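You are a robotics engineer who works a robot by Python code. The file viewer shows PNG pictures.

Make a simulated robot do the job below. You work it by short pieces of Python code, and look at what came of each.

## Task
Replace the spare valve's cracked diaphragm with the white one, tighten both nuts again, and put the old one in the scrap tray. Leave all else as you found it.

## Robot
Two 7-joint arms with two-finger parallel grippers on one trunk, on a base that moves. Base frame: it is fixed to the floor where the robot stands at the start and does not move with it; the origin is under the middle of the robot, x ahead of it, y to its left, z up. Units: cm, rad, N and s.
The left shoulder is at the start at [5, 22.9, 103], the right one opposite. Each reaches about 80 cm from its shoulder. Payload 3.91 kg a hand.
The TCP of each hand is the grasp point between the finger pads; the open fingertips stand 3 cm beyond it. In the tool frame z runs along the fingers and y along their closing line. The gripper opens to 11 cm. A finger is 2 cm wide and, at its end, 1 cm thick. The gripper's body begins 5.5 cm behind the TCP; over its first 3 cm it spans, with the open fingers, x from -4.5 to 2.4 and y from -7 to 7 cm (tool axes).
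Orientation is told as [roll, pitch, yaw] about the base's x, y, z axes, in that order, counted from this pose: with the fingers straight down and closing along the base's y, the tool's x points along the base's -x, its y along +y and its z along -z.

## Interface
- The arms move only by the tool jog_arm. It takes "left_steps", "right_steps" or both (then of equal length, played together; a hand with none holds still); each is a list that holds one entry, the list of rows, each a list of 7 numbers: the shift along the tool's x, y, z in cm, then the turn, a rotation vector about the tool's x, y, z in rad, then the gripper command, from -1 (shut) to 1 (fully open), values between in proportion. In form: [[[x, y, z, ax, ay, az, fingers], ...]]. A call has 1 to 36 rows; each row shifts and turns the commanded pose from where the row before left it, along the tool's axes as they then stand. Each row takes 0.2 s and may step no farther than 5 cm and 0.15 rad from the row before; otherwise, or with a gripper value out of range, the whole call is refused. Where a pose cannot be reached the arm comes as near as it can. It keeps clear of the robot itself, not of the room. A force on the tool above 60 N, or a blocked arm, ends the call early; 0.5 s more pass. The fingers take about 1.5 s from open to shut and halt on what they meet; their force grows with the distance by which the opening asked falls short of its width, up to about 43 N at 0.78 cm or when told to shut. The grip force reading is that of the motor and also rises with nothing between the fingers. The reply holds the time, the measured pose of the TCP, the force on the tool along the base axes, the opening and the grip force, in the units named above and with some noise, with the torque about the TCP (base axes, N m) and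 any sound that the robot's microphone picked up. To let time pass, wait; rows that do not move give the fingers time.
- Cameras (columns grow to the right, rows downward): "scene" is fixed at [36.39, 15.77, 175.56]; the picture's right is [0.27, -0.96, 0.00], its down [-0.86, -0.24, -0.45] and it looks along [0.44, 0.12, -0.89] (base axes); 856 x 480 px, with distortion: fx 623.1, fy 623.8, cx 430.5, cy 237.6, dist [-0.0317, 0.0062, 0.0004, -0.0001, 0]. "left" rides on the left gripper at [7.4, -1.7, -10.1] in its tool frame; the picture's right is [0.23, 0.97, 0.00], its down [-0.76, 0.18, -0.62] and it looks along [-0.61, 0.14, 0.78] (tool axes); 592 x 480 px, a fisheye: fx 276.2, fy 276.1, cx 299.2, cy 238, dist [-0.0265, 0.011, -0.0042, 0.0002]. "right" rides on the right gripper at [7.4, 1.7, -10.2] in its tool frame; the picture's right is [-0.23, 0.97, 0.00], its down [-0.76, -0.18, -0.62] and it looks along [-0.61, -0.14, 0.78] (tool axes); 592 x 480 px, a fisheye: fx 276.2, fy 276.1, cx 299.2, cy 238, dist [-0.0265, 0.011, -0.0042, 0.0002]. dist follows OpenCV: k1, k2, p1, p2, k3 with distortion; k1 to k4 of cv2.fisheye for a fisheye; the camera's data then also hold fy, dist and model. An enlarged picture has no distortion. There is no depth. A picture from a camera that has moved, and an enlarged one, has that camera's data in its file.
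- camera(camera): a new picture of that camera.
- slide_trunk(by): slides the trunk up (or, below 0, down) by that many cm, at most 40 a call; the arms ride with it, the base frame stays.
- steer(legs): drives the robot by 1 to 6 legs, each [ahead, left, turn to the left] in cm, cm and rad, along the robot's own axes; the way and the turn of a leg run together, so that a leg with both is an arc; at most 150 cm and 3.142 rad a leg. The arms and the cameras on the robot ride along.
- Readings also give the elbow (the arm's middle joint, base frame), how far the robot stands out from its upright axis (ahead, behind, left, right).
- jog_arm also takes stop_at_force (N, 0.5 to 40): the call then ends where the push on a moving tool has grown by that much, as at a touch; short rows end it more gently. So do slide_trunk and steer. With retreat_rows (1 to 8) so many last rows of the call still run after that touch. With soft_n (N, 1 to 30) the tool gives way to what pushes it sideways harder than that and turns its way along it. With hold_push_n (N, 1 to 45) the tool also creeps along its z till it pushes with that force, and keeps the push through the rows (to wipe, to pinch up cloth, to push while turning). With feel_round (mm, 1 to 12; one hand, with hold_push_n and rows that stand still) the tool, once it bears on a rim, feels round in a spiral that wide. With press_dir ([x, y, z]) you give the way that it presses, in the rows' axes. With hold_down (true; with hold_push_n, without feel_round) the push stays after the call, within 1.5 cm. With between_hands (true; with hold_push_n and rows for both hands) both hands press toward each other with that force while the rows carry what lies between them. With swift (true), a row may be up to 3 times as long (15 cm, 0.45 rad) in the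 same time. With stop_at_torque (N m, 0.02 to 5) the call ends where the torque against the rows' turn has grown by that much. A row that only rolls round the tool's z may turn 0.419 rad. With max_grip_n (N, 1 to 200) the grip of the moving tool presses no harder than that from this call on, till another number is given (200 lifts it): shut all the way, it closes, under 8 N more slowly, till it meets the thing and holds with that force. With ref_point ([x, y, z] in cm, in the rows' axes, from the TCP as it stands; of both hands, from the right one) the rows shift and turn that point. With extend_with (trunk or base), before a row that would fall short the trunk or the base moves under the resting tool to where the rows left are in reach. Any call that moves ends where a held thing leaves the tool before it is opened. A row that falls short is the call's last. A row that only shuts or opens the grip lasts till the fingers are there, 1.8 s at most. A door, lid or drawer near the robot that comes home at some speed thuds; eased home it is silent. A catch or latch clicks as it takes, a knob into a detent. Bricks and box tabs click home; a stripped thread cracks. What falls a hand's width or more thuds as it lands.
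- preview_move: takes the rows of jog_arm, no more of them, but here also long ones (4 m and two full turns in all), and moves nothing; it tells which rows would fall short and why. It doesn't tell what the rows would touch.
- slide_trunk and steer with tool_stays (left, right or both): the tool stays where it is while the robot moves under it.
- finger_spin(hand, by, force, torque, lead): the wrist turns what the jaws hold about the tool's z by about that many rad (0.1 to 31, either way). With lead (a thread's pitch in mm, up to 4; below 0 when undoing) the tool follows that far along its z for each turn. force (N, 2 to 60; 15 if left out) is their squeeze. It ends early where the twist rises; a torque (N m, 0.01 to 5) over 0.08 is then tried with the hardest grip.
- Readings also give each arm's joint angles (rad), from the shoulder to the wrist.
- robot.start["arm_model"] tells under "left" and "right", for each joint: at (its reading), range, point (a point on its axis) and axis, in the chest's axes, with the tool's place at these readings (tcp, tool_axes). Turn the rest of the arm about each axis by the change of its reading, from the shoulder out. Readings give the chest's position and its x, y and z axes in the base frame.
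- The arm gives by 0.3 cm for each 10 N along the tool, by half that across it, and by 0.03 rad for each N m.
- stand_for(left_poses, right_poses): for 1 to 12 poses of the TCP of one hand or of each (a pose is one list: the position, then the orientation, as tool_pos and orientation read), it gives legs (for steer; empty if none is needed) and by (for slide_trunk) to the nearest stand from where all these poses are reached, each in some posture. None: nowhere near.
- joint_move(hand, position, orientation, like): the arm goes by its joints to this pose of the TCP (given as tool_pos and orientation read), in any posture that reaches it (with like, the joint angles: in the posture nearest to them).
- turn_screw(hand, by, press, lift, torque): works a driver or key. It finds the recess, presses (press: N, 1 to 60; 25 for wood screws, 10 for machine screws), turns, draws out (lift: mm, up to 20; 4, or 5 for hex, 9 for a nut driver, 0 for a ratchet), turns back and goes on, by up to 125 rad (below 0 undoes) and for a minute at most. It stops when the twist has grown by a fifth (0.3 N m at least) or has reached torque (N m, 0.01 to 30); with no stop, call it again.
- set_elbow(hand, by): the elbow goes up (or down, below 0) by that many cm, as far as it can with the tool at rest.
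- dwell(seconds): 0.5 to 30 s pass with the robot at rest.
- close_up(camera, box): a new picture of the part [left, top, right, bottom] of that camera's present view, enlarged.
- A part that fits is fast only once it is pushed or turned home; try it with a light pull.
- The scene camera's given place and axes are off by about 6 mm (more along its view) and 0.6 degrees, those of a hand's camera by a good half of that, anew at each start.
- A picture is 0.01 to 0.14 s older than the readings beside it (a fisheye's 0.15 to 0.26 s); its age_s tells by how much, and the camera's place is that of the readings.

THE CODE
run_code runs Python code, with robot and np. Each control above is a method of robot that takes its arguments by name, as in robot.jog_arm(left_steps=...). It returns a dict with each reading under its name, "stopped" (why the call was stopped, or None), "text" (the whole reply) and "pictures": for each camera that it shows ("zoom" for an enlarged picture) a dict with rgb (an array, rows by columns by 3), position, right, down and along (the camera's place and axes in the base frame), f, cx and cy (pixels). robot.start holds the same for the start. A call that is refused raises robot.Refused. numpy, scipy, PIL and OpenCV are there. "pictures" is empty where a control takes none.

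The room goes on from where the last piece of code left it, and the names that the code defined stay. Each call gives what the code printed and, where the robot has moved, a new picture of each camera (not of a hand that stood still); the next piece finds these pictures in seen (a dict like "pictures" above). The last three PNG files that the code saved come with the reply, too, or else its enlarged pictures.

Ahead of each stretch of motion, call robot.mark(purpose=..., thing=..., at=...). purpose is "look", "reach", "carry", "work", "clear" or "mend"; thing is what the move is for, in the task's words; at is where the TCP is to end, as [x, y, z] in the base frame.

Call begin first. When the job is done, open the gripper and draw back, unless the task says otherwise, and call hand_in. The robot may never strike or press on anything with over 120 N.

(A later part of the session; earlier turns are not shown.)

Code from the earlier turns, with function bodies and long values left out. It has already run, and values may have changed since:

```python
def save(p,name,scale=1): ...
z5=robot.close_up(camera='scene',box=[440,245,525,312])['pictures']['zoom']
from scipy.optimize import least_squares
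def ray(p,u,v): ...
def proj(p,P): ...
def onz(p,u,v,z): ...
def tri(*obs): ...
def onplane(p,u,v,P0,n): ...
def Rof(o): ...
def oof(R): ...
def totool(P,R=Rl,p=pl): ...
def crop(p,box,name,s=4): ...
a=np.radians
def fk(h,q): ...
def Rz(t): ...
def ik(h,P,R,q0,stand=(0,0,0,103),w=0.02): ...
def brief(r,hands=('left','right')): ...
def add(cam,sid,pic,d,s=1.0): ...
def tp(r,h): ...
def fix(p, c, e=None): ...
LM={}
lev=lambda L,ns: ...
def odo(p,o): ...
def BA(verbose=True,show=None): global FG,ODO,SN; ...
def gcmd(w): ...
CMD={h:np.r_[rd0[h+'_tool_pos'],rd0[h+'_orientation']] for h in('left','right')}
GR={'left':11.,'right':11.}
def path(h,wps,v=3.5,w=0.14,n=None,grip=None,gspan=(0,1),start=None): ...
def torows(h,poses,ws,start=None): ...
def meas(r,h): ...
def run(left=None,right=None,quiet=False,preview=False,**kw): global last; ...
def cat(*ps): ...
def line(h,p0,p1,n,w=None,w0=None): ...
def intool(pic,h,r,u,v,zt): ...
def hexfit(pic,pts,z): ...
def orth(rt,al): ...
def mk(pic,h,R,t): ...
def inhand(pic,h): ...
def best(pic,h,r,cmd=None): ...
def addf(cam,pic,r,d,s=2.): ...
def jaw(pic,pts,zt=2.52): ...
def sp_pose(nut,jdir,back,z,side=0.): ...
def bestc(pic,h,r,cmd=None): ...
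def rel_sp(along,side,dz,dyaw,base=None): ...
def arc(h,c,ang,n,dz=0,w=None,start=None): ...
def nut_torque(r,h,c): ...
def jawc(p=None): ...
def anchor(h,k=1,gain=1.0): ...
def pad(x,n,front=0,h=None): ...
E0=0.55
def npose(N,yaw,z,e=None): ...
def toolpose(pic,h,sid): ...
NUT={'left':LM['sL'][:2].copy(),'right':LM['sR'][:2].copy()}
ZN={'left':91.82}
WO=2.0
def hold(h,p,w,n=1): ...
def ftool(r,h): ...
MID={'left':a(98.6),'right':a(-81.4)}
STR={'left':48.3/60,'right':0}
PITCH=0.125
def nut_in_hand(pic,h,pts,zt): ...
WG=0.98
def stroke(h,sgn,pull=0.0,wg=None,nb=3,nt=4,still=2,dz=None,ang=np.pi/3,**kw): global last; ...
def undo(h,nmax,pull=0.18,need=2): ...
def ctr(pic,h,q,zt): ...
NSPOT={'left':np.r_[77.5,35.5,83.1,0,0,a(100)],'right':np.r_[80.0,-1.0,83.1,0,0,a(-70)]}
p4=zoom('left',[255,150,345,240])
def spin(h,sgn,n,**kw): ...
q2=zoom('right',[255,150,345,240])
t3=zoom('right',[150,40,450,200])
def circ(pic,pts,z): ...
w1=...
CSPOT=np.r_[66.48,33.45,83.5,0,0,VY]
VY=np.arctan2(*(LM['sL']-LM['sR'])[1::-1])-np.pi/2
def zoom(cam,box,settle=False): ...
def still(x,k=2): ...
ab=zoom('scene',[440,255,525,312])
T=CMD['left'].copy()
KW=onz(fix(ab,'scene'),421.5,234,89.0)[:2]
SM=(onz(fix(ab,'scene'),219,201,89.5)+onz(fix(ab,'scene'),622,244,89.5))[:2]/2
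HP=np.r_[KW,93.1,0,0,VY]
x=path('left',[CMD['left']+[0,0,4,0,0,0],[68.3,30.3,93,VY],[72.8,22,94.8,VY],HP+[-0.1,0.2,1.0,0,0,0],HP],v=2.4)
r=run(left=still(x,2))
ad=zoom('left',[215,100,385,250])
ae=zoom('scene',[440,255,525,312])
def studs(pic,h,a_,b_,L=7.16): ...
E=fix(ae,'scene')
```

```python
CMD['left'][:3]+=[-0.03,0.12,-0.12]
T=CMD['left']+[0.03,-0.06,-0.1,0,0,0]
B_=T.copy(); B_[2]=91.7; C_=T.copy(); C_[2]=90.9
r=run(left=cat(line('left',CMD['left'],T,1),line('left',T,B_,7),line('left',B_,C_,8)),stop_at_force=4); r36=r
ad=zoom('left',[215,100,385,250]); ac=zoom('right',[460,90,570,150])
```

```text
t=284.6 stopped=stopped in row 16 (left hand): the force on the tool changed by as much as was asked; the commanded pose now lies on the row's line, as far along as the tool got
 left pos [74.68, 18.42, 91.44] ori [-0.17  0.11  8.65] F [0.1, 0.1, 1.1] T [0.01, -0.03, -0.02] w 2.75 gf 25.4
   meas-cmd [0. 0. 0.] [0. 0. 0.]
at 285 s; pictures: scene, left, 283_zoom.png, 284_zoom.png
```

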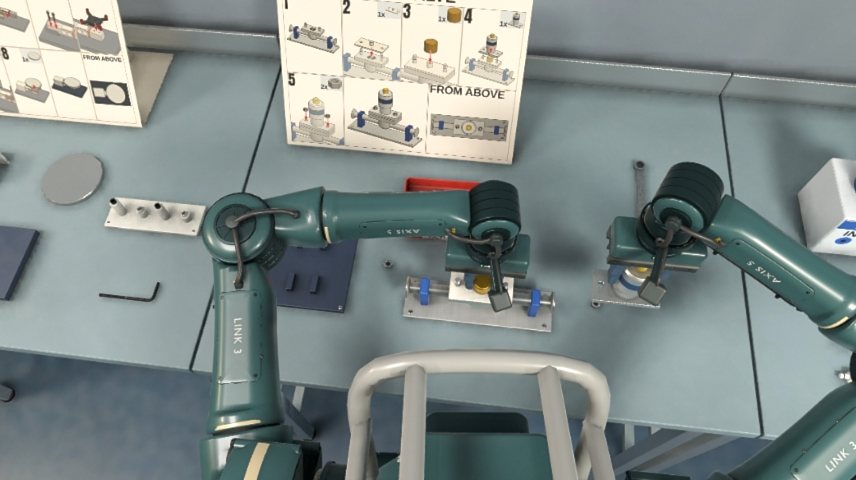

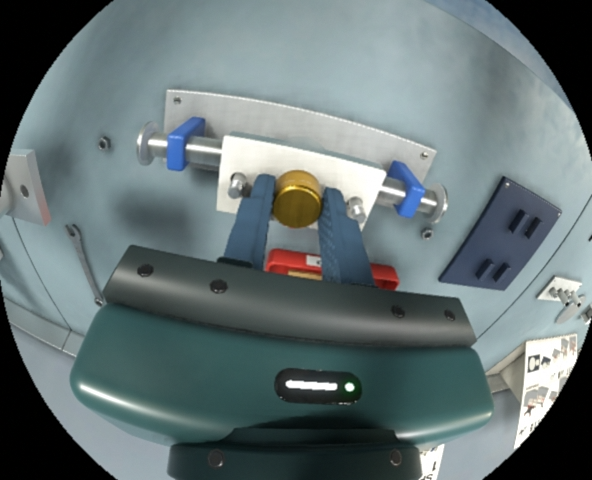

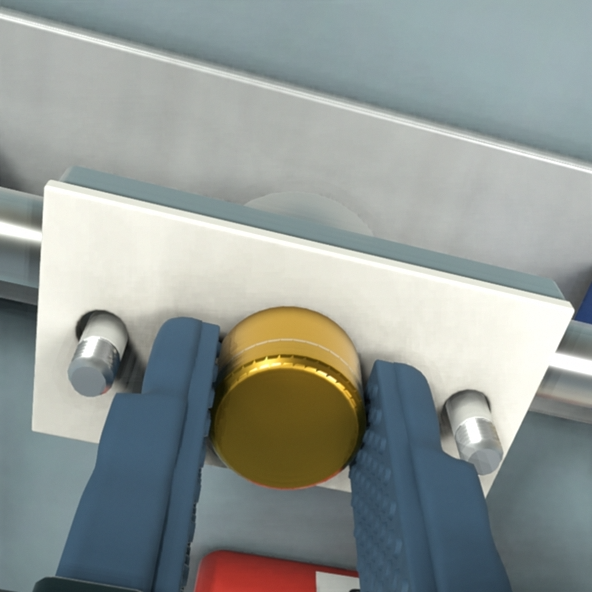

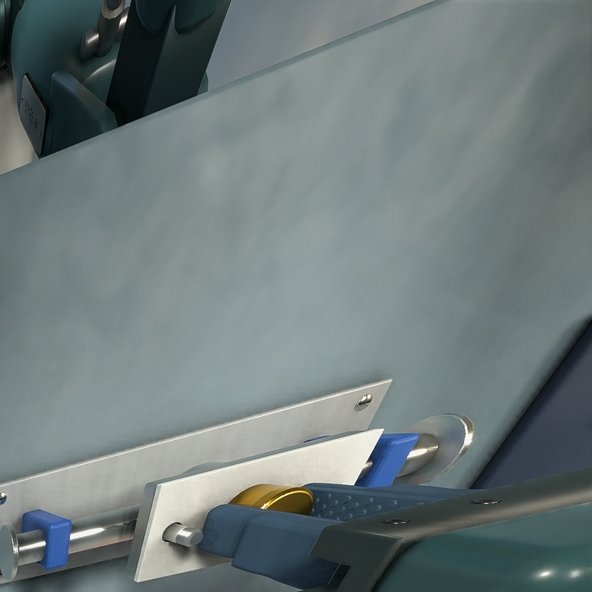

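```python
robot.mark(purpose='clear',thing='brass compressor',at=[76,37.5,93])
r=run(left=hold('left',CMD['left'],3.6,1),quiet=True); anchor('left',1,0.5)
CMD['right'][:3]=[77.72,-2.05,98.60]; CMD['right'][3:]=[a(-0.06),a(-0.17),a(8.48)]
BONm=np.r_[74.53,18.52,94.53,a(-0.06),a(-0.17),a(8.48)]
pl=path('left',[CMD['left']+[0,0,2.8,0,0,0],[74.8,23,95.3,VY],[76,37.5,93,VY]],v=2.8,grip=2.4,gspan=(0.4,0.8))
pr=path('right',[BONm+[0.5,-3.5,4.0,0,0,0],BONm+[0,0,2.7,0,0,0]],v=2.6)
n=len(pr[0])+5
pl=pad(pl,n+2); pr=still(pad(pr,n,5,'right'),2)
print(np.min(np.linalg.norm(pl[0][:,:2]-pr[0][:,:2],axis=1)))
robot.mark(purpose='carry',thing='bonnet back onto the valve',at=BONm[:3].round(1).tolist())
r=run(left=pl,right=pr); r37=r
ba=zoom('right',[150,40,450,200]); bb=zoom('left',[15,20,175,160]); bc=zoom('scene',[440,255,525,312])
```

```text
19.036840599217086
t=288.9 stopped=None
 left pos [75.91, 37.42, 93.06] ori [0.29 0.06 8.65] F [0.2, -0.2, -0.4] T [-0.02, -0.03, -0.02] w 2.38 gf 0.0
   meas-cmd [-0.09 -0.08  0.06] [0.29 0.06 0.17]
t=288.9 stopped=None
 right pos [74.4, 18.71, 97.11] ori [-0.06 -0.06  8.48] F [0.2, -0.4, -3.3] T [-0.02, 0.0, 0.01] w 4.57 gf 38.7
   meas-cmd [-0.13  0.19 -0.12] [ 0.    0.11 -0.  ]
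at 289 s; pictures: scene, right, left, 288_zoom.png, 289_zoom.png, 290_zoom.png
```

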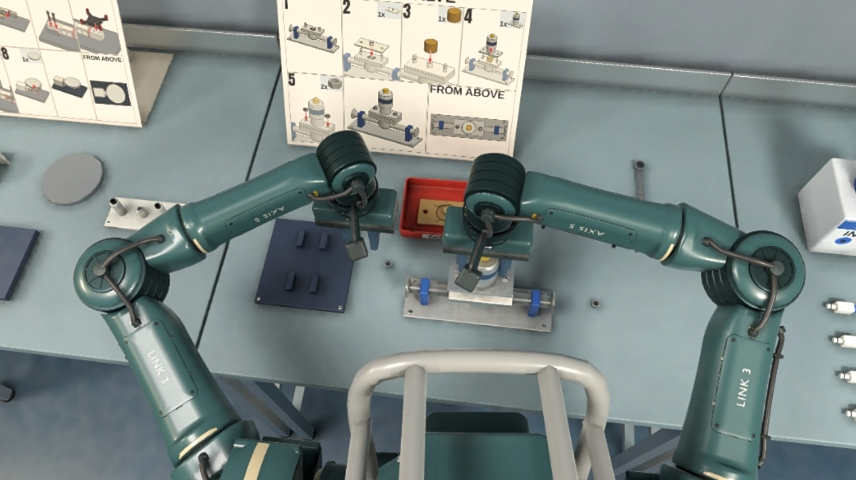

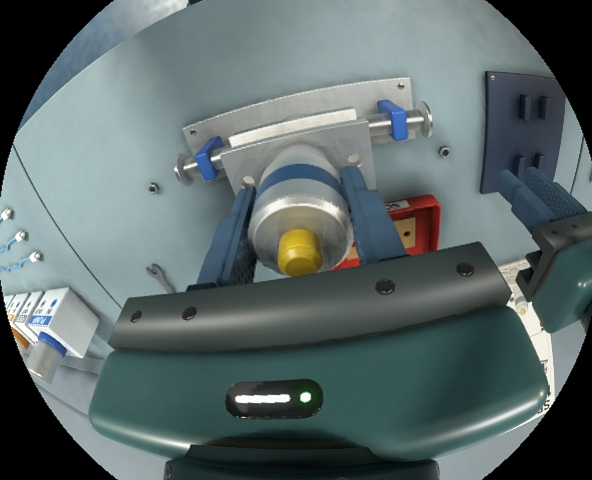

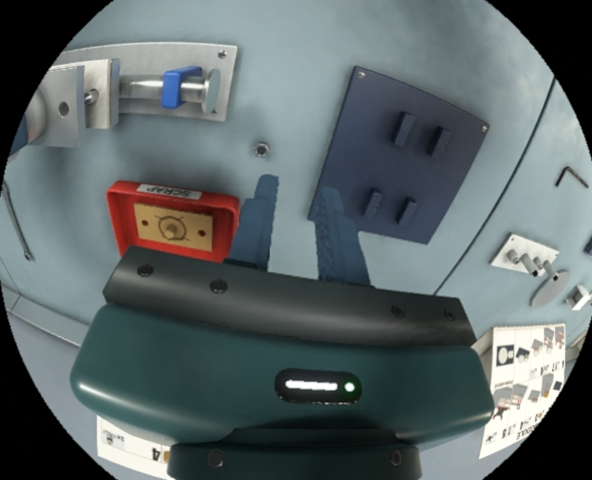

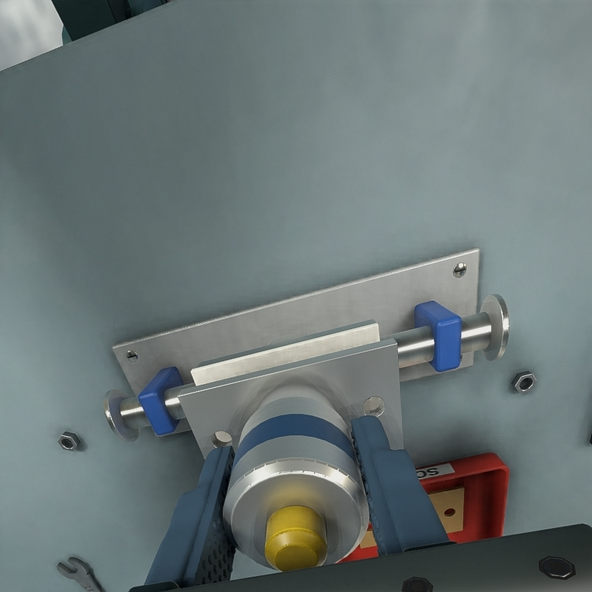

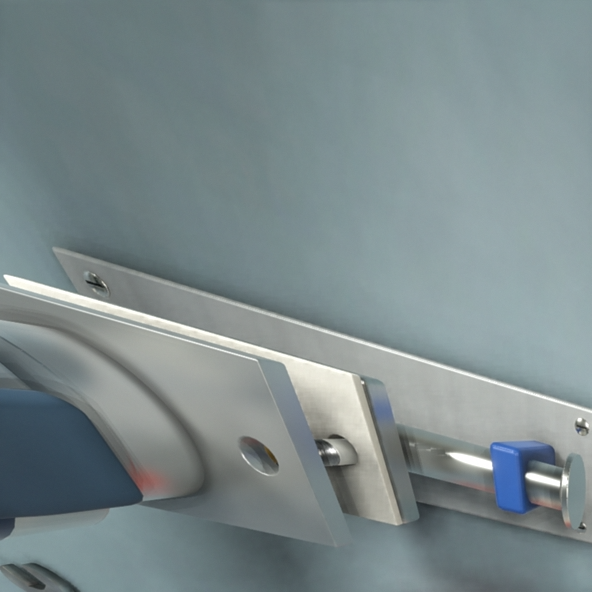

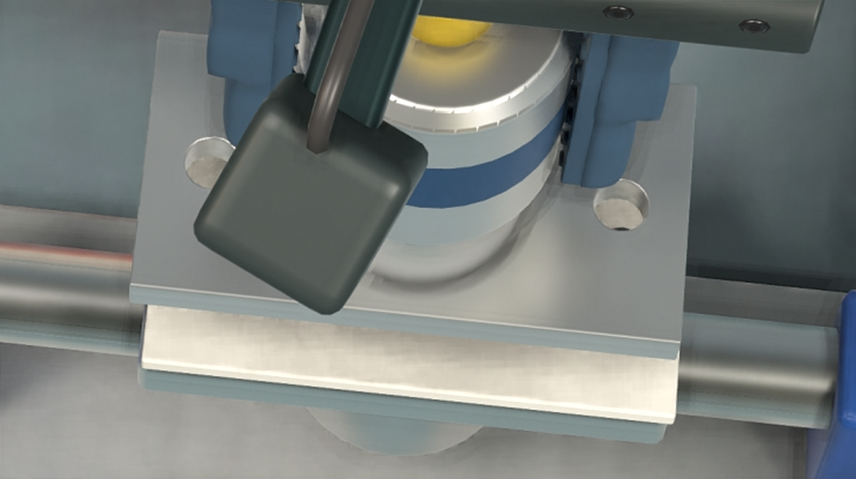

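```python
z0=94.53-80.55
A0=np.array([onz(inhand(t3,'right'),*q,z0) for q in [(477,273),(117,366)]])
for dz in (2.5,2.6,2.7):
    A1=np.array([onz(inhand(ba,'right'),*q,z0+dz) for q in [(460,270),(132,355)]])
    print(dz,'valve in tool, now minus then',(A1-A0)[:,:2].round(3).tolist(),np.linalg.norm(A1[0]-A1[1])-np.linalg.norm(A0[0]-A0[1]))
Z5=fix(z5,'scene'); BC=fix(bc,'scene')
F0=np.array([onz(Z5,*q,88.55) for q in [(183,361),(639,408),(651,194),(205,150)]])
for dz in (2.5,2.6,2.7):
    F1=np.array([onz(BC,*q,88.55+dz) for q in [(131,283),(680,341),(697,86),(158,31)]]); print(dz,(F0-F1)[:,:2].round(2).tolist(),(F0-F1).mean(0)[:2])
for dz in (2.5,2.6,2.7): print('hole R',onz(BC,622,244,89.5)[:2]-onz(BC,621,205,88.55+dz)[:2])
```

```text
2.5 valve in tool, now minus then [[-0.092, -0.065], [-0.054, 0.074]] -0.1397788550963348
2.6 valve in tool, now minus then [[-0.109, -0.032], [-0.072, 0.028]] -0.05985730838678904
2.7 valve in tool, now minus then [[-0.127, 0.001], [-0.09, -0.019]] 0.020064238322756722
2.5 [[0.01, -0.21], [0.04, -0.2], [0.04, -0.15], [0.01, -0.21]] [ 0.024 -0.192]
2.6 [[0.05, -0.2], [0.08, -0.2], [0.09, -0.15], [0.06, -0.2]] [ 0.069 -0.188]
2.7 [[0.09, -0.19], [0.12, -0.2], [0.14, -0.15], [0.1, -0.19]] [ 0.114 -0.184]
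hole R [-0.027 -0.182]
hole R [ 0.019 -0.182]
hole R [ 0.064 -0.183]
at 289 s; pictures: none, as the robot has not moved
```

```python
CMD['right'][:3]=[74.42,18.68,97.17]
T=CMD['right']+[0.085,-0.16,-0.1,0,0,0]
B_=T.copy(); B_[2]=94.9; C_=T.copy(); C_[2]=94.0
r=run(right=cat(line('right',CMD['right'],T,1),line('right',T,B_,12),line('right',B_,C_,9)),stop_at_force=7); r38=r
bd=zoom('right',[200,60,400,260]); bb=zoom('left',[15,20,175,160]); bc=zoom('scene',[440,255,525,312])
```

```text
t=293.7 stopped=stopped in row 21 (right hand): the force on the tool changed by as much as was asked; the commanded pose now lies on the row's line, as far along as the tool got
 right pos [74.54, 18.43, 94.52] ori [ 0.   -0.17  8.48] F [0.6, -0.3, -2.8] T [0.05, -0.02, 0.01] w 4.57 gf 38.8
   meas-cmd [0. 0. 0.] [0. 0. 0.]
at 294 s; pictures: scene, right, 293_zoom.png, 294_zoom.png, 295_zoom.png
```

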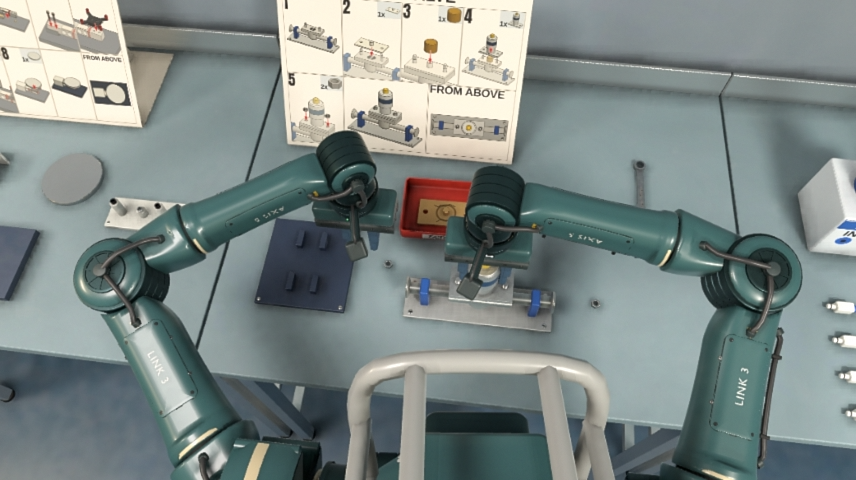

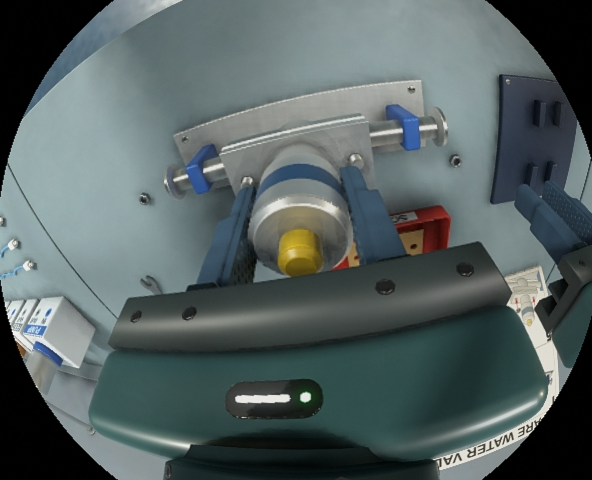

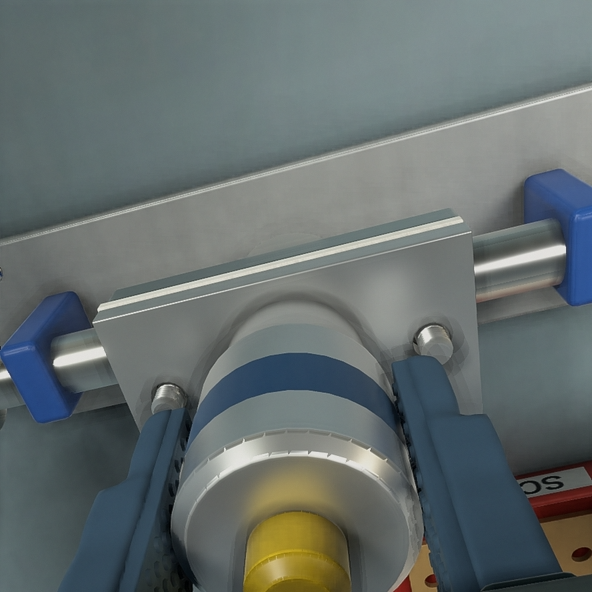

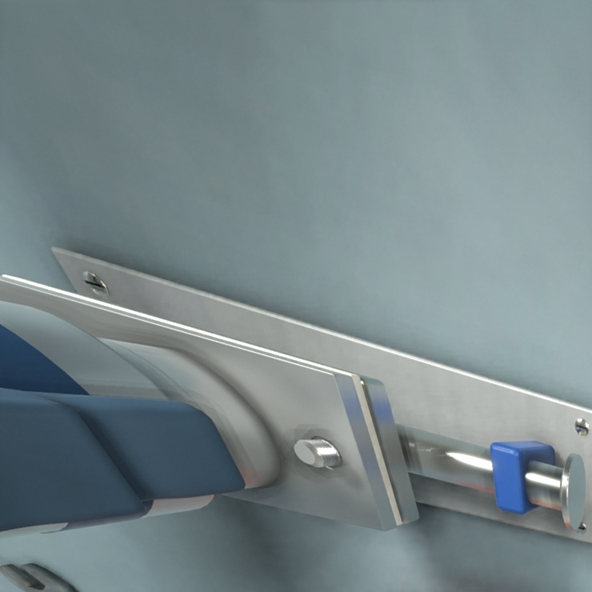

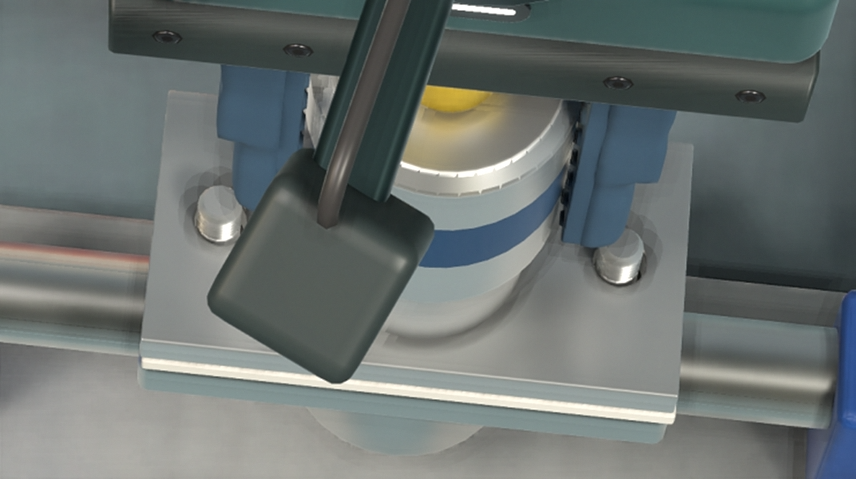

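```python
xl=hexfit(inhand(p4,'left'),[(315,199),(376,250),(354,323),(275,346),(214,295),(233,225)],2.48)
xr=hexfit(inhand(q2,'right'),[(260,161),(346,187),(367,266),(302,319),(216,295),(195,220)],2.48)
PICK={}
for h,x in (('left',xl),('right',xr)):
    T=NSPOT[h].copy(); T[:3]+=Rof(T[3:])@[x[0]-E0,x[1],0]; T[2]=83.55; PICK[h]=T
robot.mark(purpose='clear',thing='bonnet',at=[74.5,18.4,102])
r=run(right=hold('right',CMD['right'],6.2,1),quiet=True); anchor('right',1,0.5); anchor('left',1,0.5)
c=CMD['right']
pr=path('right',[c+[0,0,4.5,0,0,0],c+[0.2,-2.5,7.8,0,0,0],[78,6,99,a(-20)],PICK['right']+[0,0,3,0,0,0],PICK['right']],v=3,grip=2.4,gspan=(0.45,0.75))
pl=path('left',[PICK['left']+[-0.3,0.5,3,0,0,a(-8)],PICK['left']],v=2.5)
n=max(len(pr[0]),len(pl[0])+5); print(len(pr[0]),len(pl[0]))
robot.mark(purpose='reach',thing='both nuts on the bench',at=PICK['left'][:3].round(1).tolist())
r=run(left=still(pad(pl,n,n-len(pl[0]),'left')),right=still(pad(pr,n))); r39=r
ca=zoom('left',[255,150,345,240]); cb=zoom('right',[255,150,345,240]); cc=zoom('scene',[440,245,525,312])
```

```text
nut [ 0.704 -0.007] corner dir 59.6 R 0.721 rms 0.012
nut [0.736 0.03 ] corner dir 0.0 R 0.732 rms 0.008
15 14
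t=298.6 stopped=None
 left pos [77.35, 35.13, 83.48] ori [ 0.23 -0.34 99.92] F [0.5, 0.0, 0.9] T [0.0, 0.02, -0.01] w 2.38 gf 0.0
   meas-cmd [-0.16 -0.07 -0.07] [ 0.23 -0.34 -0.08]
t=298.6 stopped=None
 right pos [80.04, -0.51, 83.6] ori [ -0.23  -0.11 -49.9 ] F [0.2, 0.6, -0.3] T [0.01, 0.01, 0.02] w 2.38 gf 0.0
   meas-cmd [ 0.11 -0.11  0.05] [-0.23 -0.11  0.1 ]
at 299 s; pictures: scene, right, left, 299_zoom.png, 300_zoom.png, 301_zoom.png
```

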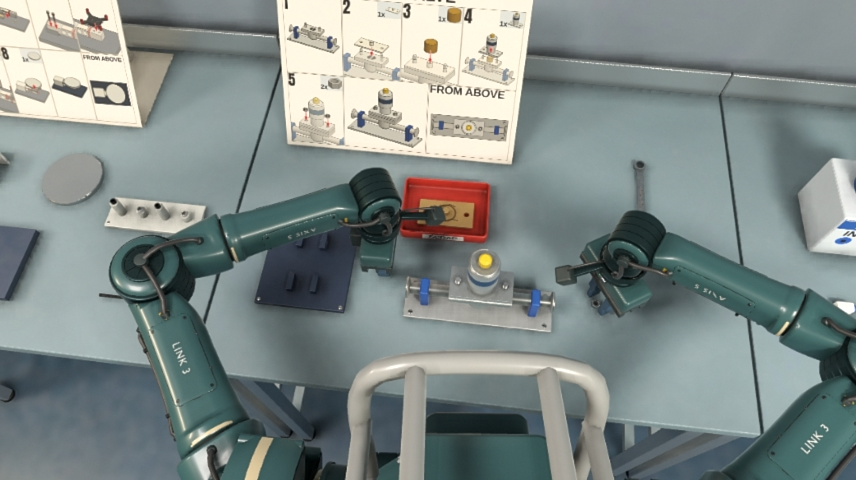

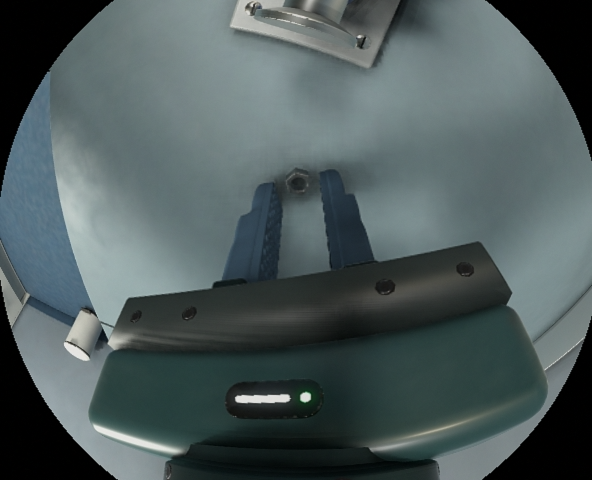

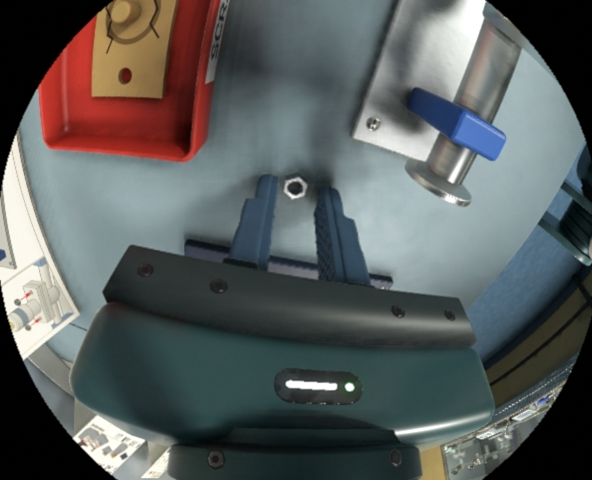

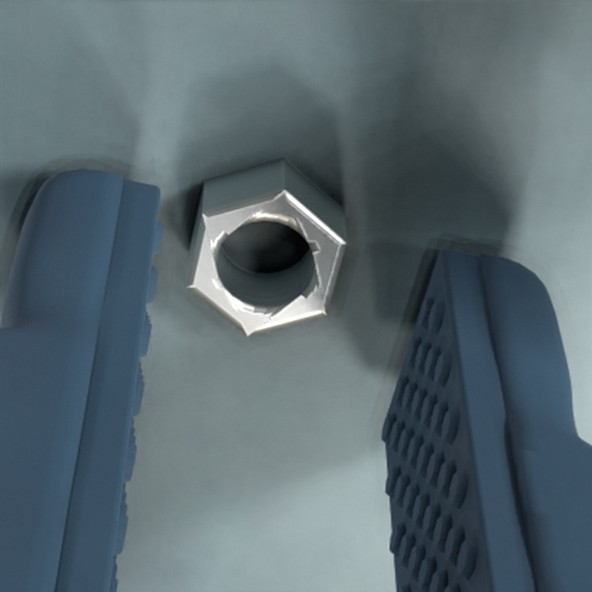

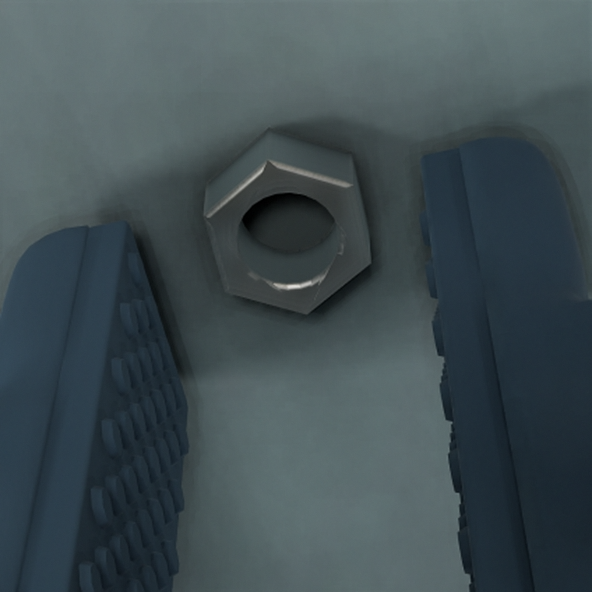

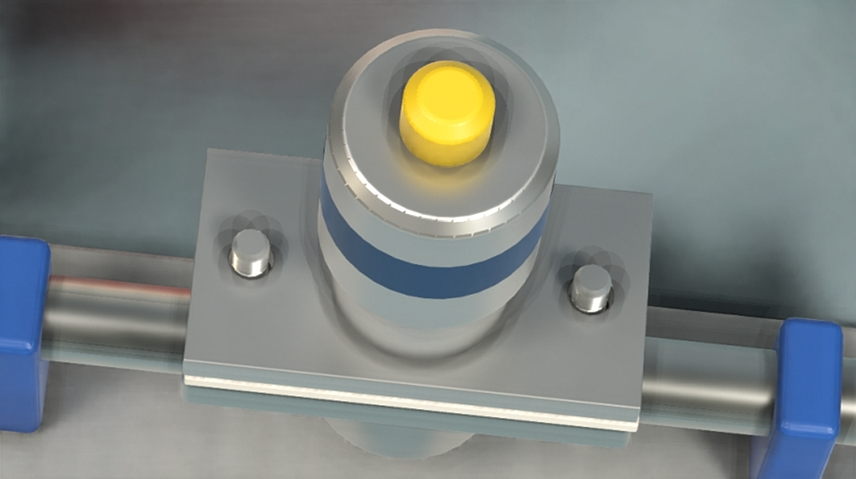

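```python
xl=hexfit(inhand(ca,'left'),[(285,191),(346,243),(325,313),(248,336),(188,287),(205,216)],83.5-80.7)
xr=hexfit(inhand(cb,'right'),[(269,161),(351,185),(371,263),(307,315),(225,291),(205,218)],83.57-80.7)
anchor('left',1,0.7); anchor('right',1,0.7)
mv={}
for h,x in (('left',xl),('right',xr)):
    T=CMD[h].copy(); T[:3]+=Rof(T[3:])@[x[0]-E0,x[1],0]; T[2]=83.19; T[3:5]=0
    mv[h]=cat(line(h,CMD[h],T,3),hold(h,T,WG,1),hold(h,T,WG,1))
r=run(left=mv['left'],right=mv['right']); r40=r
ca=zoom('left',[255,150,345,240]); cb=zoom('right',[255,150,345,240])
```

```text
nut [ 0.561 -0.229] corner dir 59.6 R 0.723 rms 0.009
nut [0.546 0.042] corner dir 0.2 R 0.731 rms 0.008
t=300.2 stopped=None
 left pos [77.63, 35.24, 83.25] ori [-0.29  0.17 99.81] F [0.2, 0.4, -0.1] T [-0.05, -0.01, -0.04] w 1.26 gf 12.6
   meas-cmd [0.   0.06 0.06] [-0.29  0.17 -0.14]
t=300.2 stopped=None
 right pos [79.93, -0.38, 83.25] ori [  0.     0.34 -49.9 ] F [-0.7, 0.7, -0.4] T [-0.01, 0.01, 0.02] w 1.27 gf 13.8
   meas-cmd [-0.11  0.07  0.06] [0.   0.34 0.03]
at 300 s; pictures: scene, right, left, 304_zoom.png, 305_zoom.png
```

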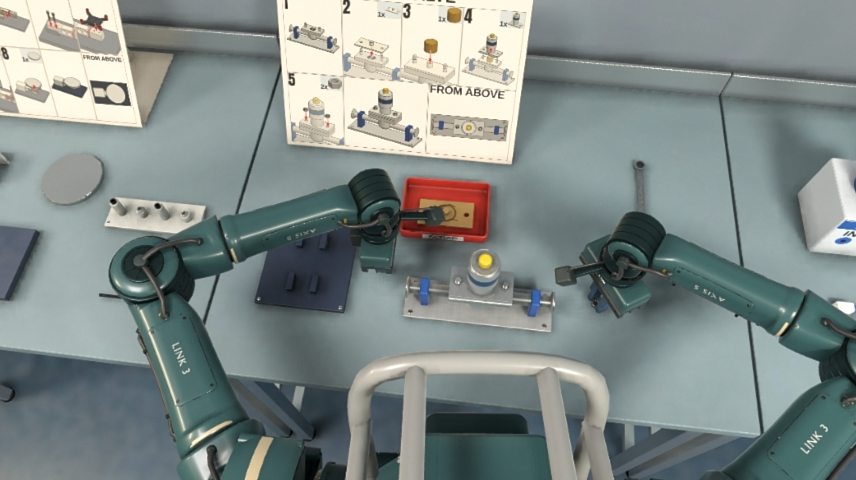

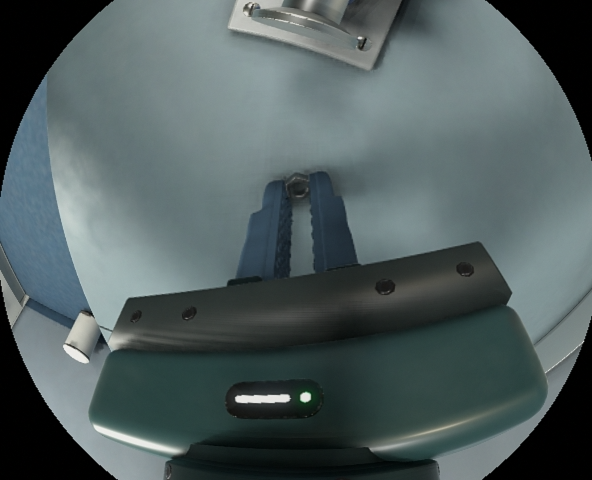

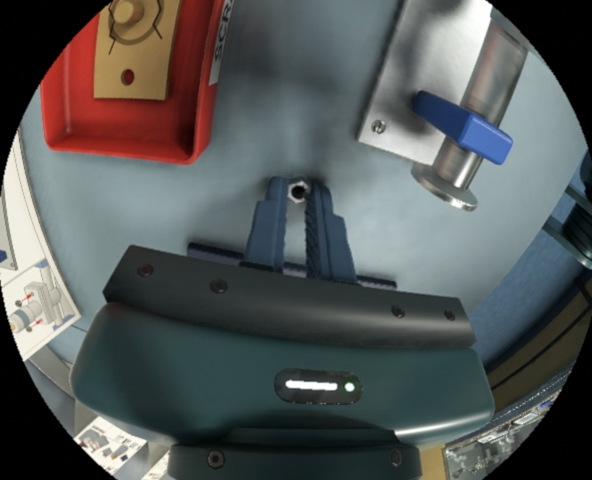

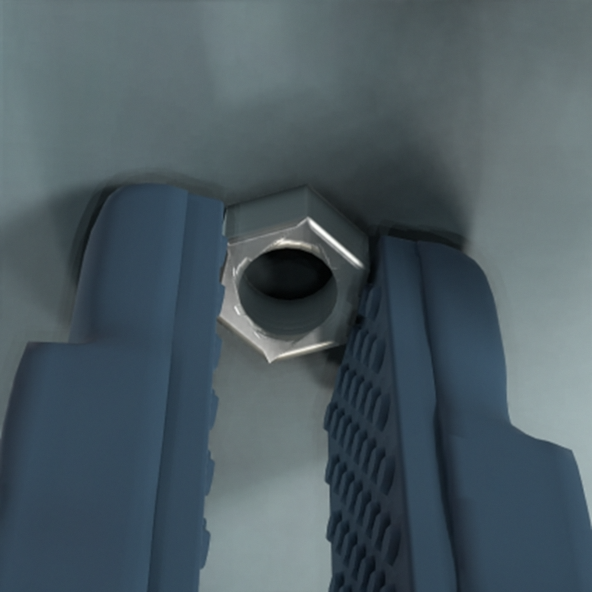

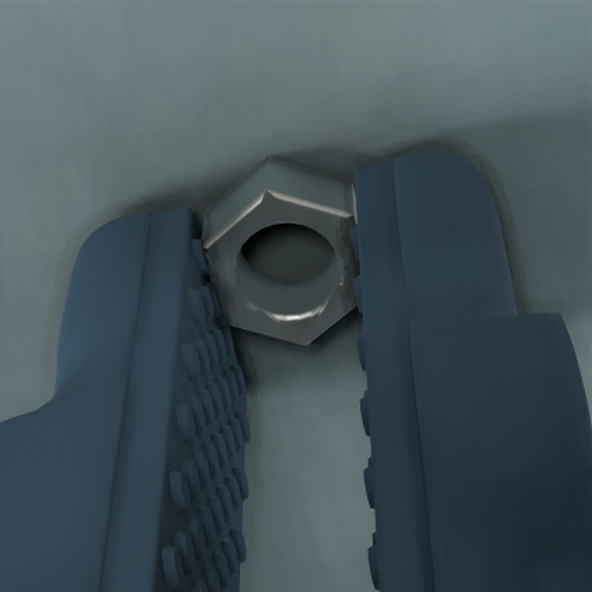

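```python
NIH={'left':(ctr(ca,'left',(307,218),2.52)+ctr(ca,'left',(270,362),2.52))/2,'right':(ctr(cb,'right',(267,192),2.52)+ctr(cb,'right',(308,346),2.52))/2}; print(NIH)
anchor('left',1,0.4); anchor('right',1,0.4)
NUT['left']=np.array([74.03,22.03])
T=npose(NUT['left'],MID['left']+np.pi/6,93.15)
robot.mark(purpose='carry',thing='left nut onto its stud',at=[*T[:2].round(1),92.3])
x=path('left',[CMD['left']+[0,0,4,0,0,0],[76,32.5,92.5,a(108)],T+[-0.5,3.2,0.8,0,0,a(-4)],T+[-0.1,0.6,0.3,0,0,0],T],v=2.2)
r=run(left=still(x,2)); r41=r
da=zoom('left',[265,160,335,230]); db=zoom('left',[340,40,440,140])
```

```text
{'left': array([ 0.5  , -0.017]), 'right': array([0.444, 0.02 ])}
t=303.1 stopped=None
 left pos [73.74, 22.45, 92.99] ori [  0.    -0.11 128.46] F [-0.3, 0.1, 0.0] T [-0.03, 0.04, -0.02] w 1.26 gf 13.0
   meas-cmd [ 0.05 -0.01 -0.16] [ 0.   -0.11 -0.14]
at 303 s; pictures: scene, left, 308_zoom.png, 309_zoom.png
```

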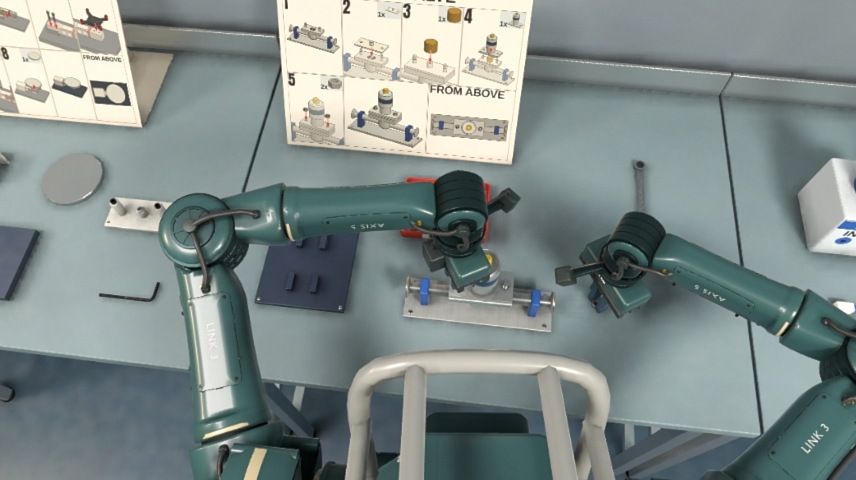

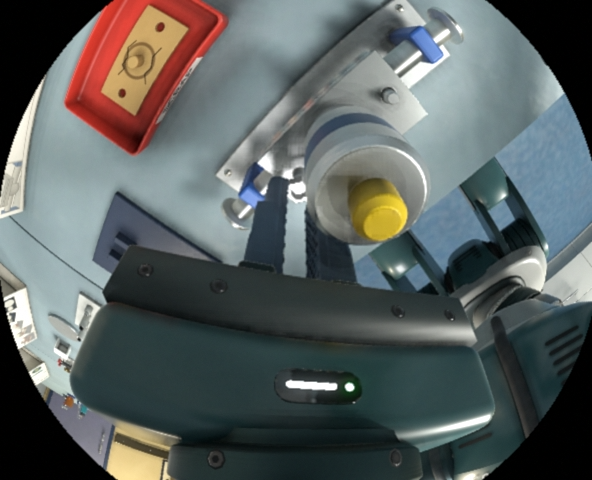

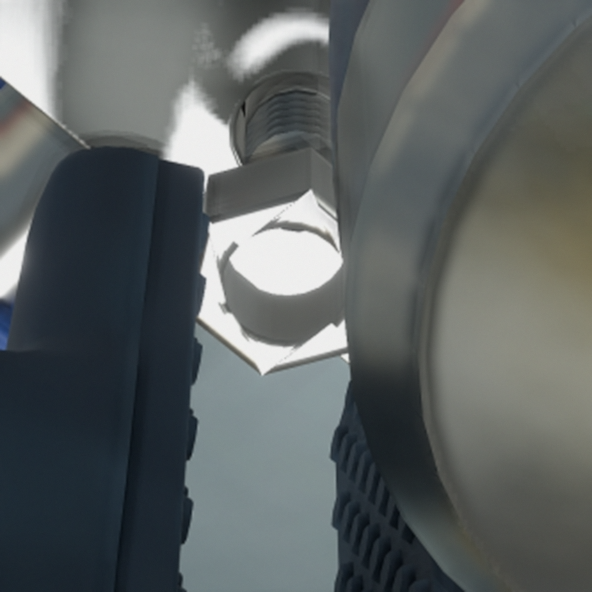

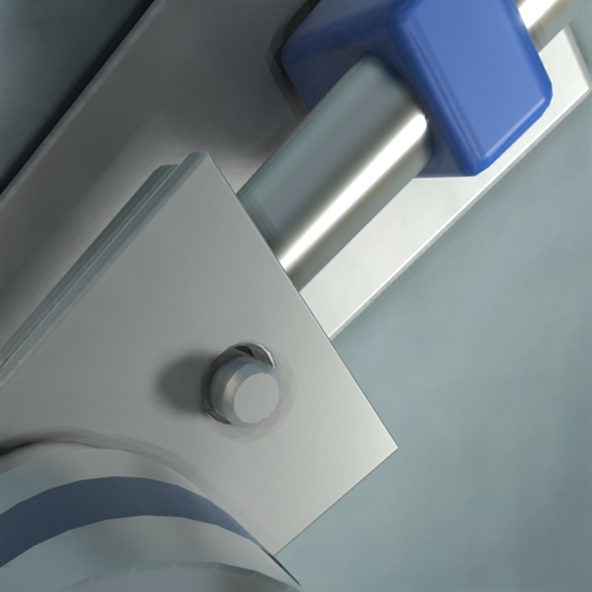

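```python
for zT in (93.0,93.1,93.2):
    sR_=ctr(db,'left',(256,398),zT-89.5); f1=ctr(db,'left',(207,152),zT-88.56); f2=ctr(db,'left',(398,448),zT-88.56)
    an=a(128.5-98.5); uu=np.array([-np.cos(an),-np.sin(an)])
    e=(f2-f1); print(zT,'edge len',np.linalg.norm(e).round(3),'edge angle',np.degrees(np.arctan2(-e[0],e[1])).round(2),'sL from sR',sR_+7.16*uu)
    P=np.array([onz(inhand(da,'left'),*q,zT-88.56)[:2] for q in [(236,160),(229,128),(245,91),(290,70),(322,73)]])
    s=least_squares(lambda x:np.linalg.norm(P-x,axis=1)-0.52,P.mean(0)+[-0.3,0.1]); print('   hole',s.x,s.fun.round(2))
print(np.linalg.norm(LM['fFR']-LM['fNR']),'nut',(ctr(da,'left',(311,190),2.52)+ctr(da,'left',(262,375),2.52))/2)
```

```text
93.0 edge len 4.874 edge angle 30.14 sL from sR [0.66  0.007]
   hole [0.708 0.026] [-0.01  0.    0.01 -0.   -0.  ]
93.1 edge len 4.905 edge angle 30.14 sL from sR [0.654 0.044]
   hole [0.664 0.033] [-0.01  0.    0.01 -0.   -0.  ]
93.2 edge len 4.937 edge angle 30.14 sL from sR [0.647 0.081]
   hole [0.62 0.04] [-0.  0.  0. -0.  0.]
4.9729709376322155 nut [ 0.499 -0.017]
at 303 s; pictures: none, as the robot has not moved
```

```python
CMD['left']=np.r_[73.72,22.45,93.07,0,0,a(128.5)]
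T=CMD['left'].copy(); T[:3]+=Rof(T[3:])@[0.15,0.05,0.05]
C_=T.copy(); C_[2]=91.8
r=run(left=cat(line('left',CMD['left'],T,2),line('left',T,C_,13)),stop_at_force=3.5); r42=r
da=zoom('left',[265,160,335,230])
```

```text
t=306.2 stopped=stopped in row 13 (left hand): the force on the tool changed by as much as was asked; the commanded pose now lies on the row's line, as far along as the tool got
 left pos [73.87, 22.3, 92.51] ori [  0.06   0.   129.03] F [0.5, 0.4, 1.0] T [-0.03, -0.01, -0.03] w 1.26 gf 12.4
   meas-cmd [0. 0. 0.] [0. 0. 0.]
at 306 s; pictures: scene, left, 312_zoom.png
```

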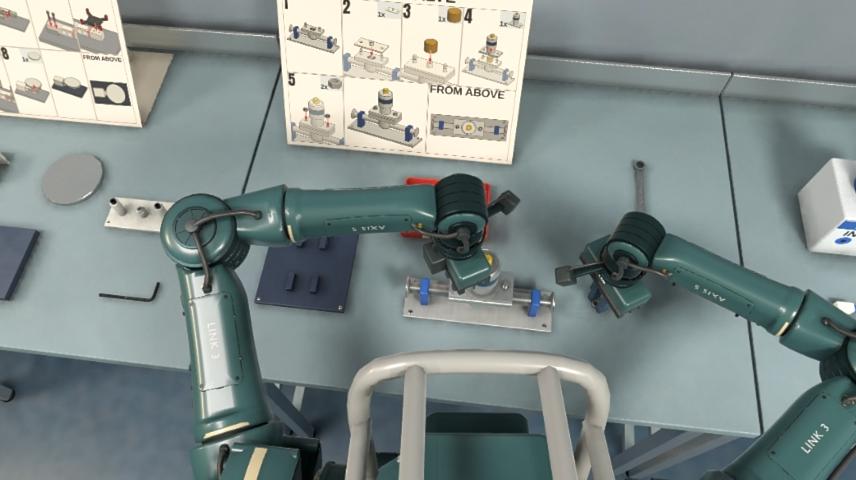

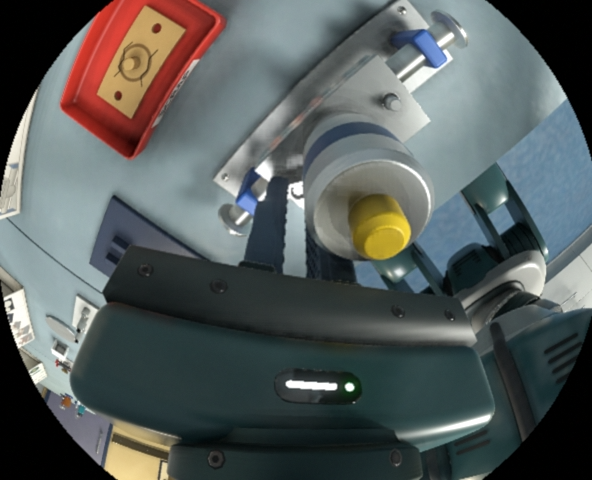

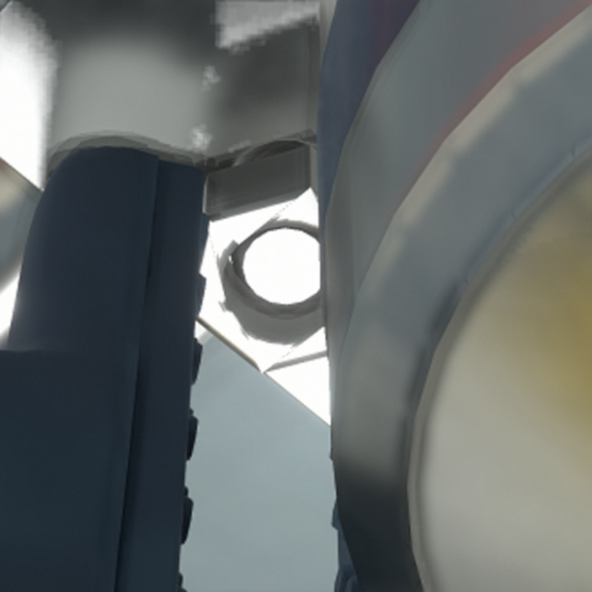

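```python
CMD['left']=np.r_[73.86,22.33,92.42,0,0,a(128.8)]
NUT['left']=(CMD['left'][:3]+Rof(CMD['left'][3:])@[0.5,-0.017,0])[:2]; print(NUT['left'])
robot.mark(purpose='work',thing='screw the left nut down',at=npose(NUT['left'],MID['left']-np.pi/6,91.8)[:3].round(1).tolist())
x0=line('left',CMD['left'],CMD['left']+[0,0,-0.1,0,0,0],1)
x=arc('left',NUT['left'],MID['left']-np.pi/6-CMD['left'][5],8,dz=-0.03,start=x0[0][-1])
r=run(left=still(cat(x0,x),2),stop_at_force=12); STR['left']=-1
ZN['left']=92.33
if not r['stopped']:
    r=stroke('left',-1,pull=-0.1)
    r=stroke('left',-1,pull=0.2)
```

```text
[74.187 21.951]
t=308.5 stopped=None
 left pos [74.34, 22.29, 92.47] ori [ 0.23  0.23 68.12] F [-4.2, -0.7, 1.7] T [-0.01, 0.13, -0.01] w 1.26 gf 12.4
   meas-cmd [-0.01 -0.13  0.18] [ 0.23  0.23 -0.48]
-2.0 t=312.5 F [-3.9, 0.4, 2.4] Tz -0.05 w 1.25 gf 14.4 z 92.35 err [-0.15 -0.06  0.07] -0.4 N [74.19 21.95] 
-3.0 t=316.4 F [-2.5, -2.0, -1.6] Tz -0.02 w 1.25 gf 15.6 z 92.35 err [-0.14 -0.01 -0.09] -0.4 N [74.16 21.95]
at 316 s; pictures: scene, left
```

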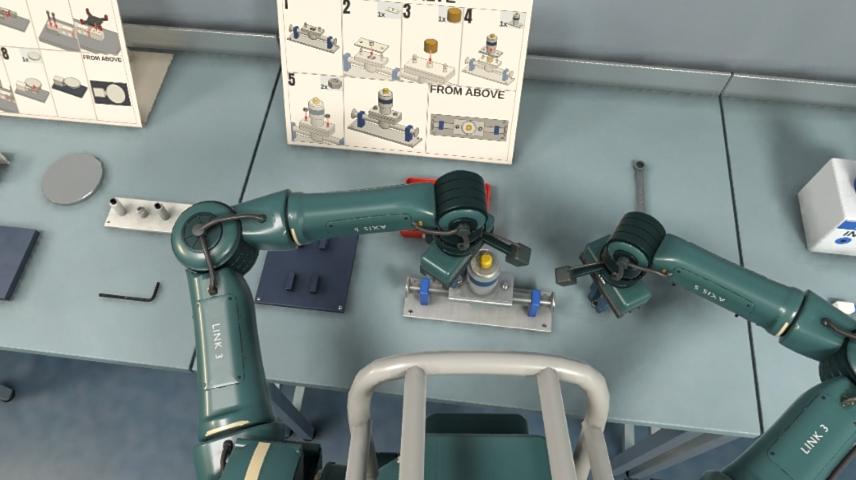

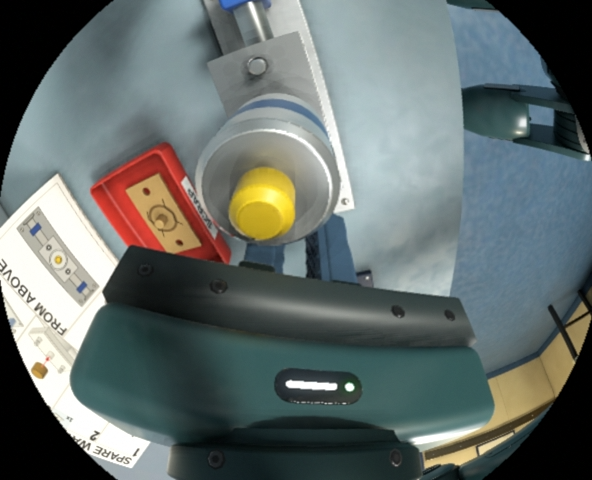

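```python
NUT['left']=NUT['left']+[-0.09,0.02]
r=spin('left',-1,3,pull=-0.04)
def goback(h,sgn):
    p=CMD[h].copy(); R=Rof(p[3:]); o=gcmd(WO); back=p[5]-(MID[h]-sgn*np.pi/6)
    r=robot.jog_arm(**{h+'_steps':[[[0,0,0,0,0,0,o]]+[[0,0,0,0,0,float(back/4),o]]*4+[[0,0,0,0,0,0,o]]]},ref_point=[E0,0,0])
    N=(p[:3]+R@[E0,0,0])[:2]; CMD[h]=npose(N,MID[h]-sgn*np.pi/6,p[2]); GR[h]=WO; return r
def goturn(h,sgn,pull=0,wg=None,**kw):
    wg=WG if wg is None else wg
    p=CMD[h].copy(); R=Rof(p[3:]); c=gcmd(wg); dz=sgn*PITCH/6
    r=robot.jog_arm(**{h+'_steps':[[[0,0,0,0,0,0,c]]+[[0,0,float(-(dz+pull)/4),0,0,-sgn*np.pi/12,c]]*4]},ref_point=[E0,0,0],**kw)
    N=(p[:3]+R@[E0,0,0])[:2]; CMD[h]=npose(N,MID[h]+sgn*np.pi/6,p[2]+dz+pull); GR[h]=wg; ZN[h]+=dz; STR[h]+=sgn; brief(r,(h,)); return r
r=goback('left',-1); brief(r,('left',))
da=zoom('left',[265,160,335,230])
```

```text
-4.0 t=319.9 F [-1.7, -1.4, 2.0] Tz -0.03 w 1.25 gf 15.7 z 92.31 err [-0.07 -0.05  0.02] -0.1 N [74.06 21.96] 
-5.0 t=323.1 F [-4.2, -2.1, 0.8] Tz 0.01 w 1.26 gf 15.6 z 92.33 err [-0.01  0.03  0.1 ] -0.0 N [74.05 21.95] 
-6.0 t=326.8 F [-0.2, -0.3, -0.5] Tz 0.05 w 1.26 gf 15.9 z 92.22 err [0.02 0.14 0.05] 0.1 N [74.02 21.94] 
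t=328.6 stopped=None
 left pos [73.89, 22.47, 92.22] ori [  0.11   0.   129.03] F [-0.8, -0.2, -0.9] T [-0.01, 0.01, 0.02] w 2.08 gf 0.0
at 329 s; pictures: scene, left, 322_zoom.png
```

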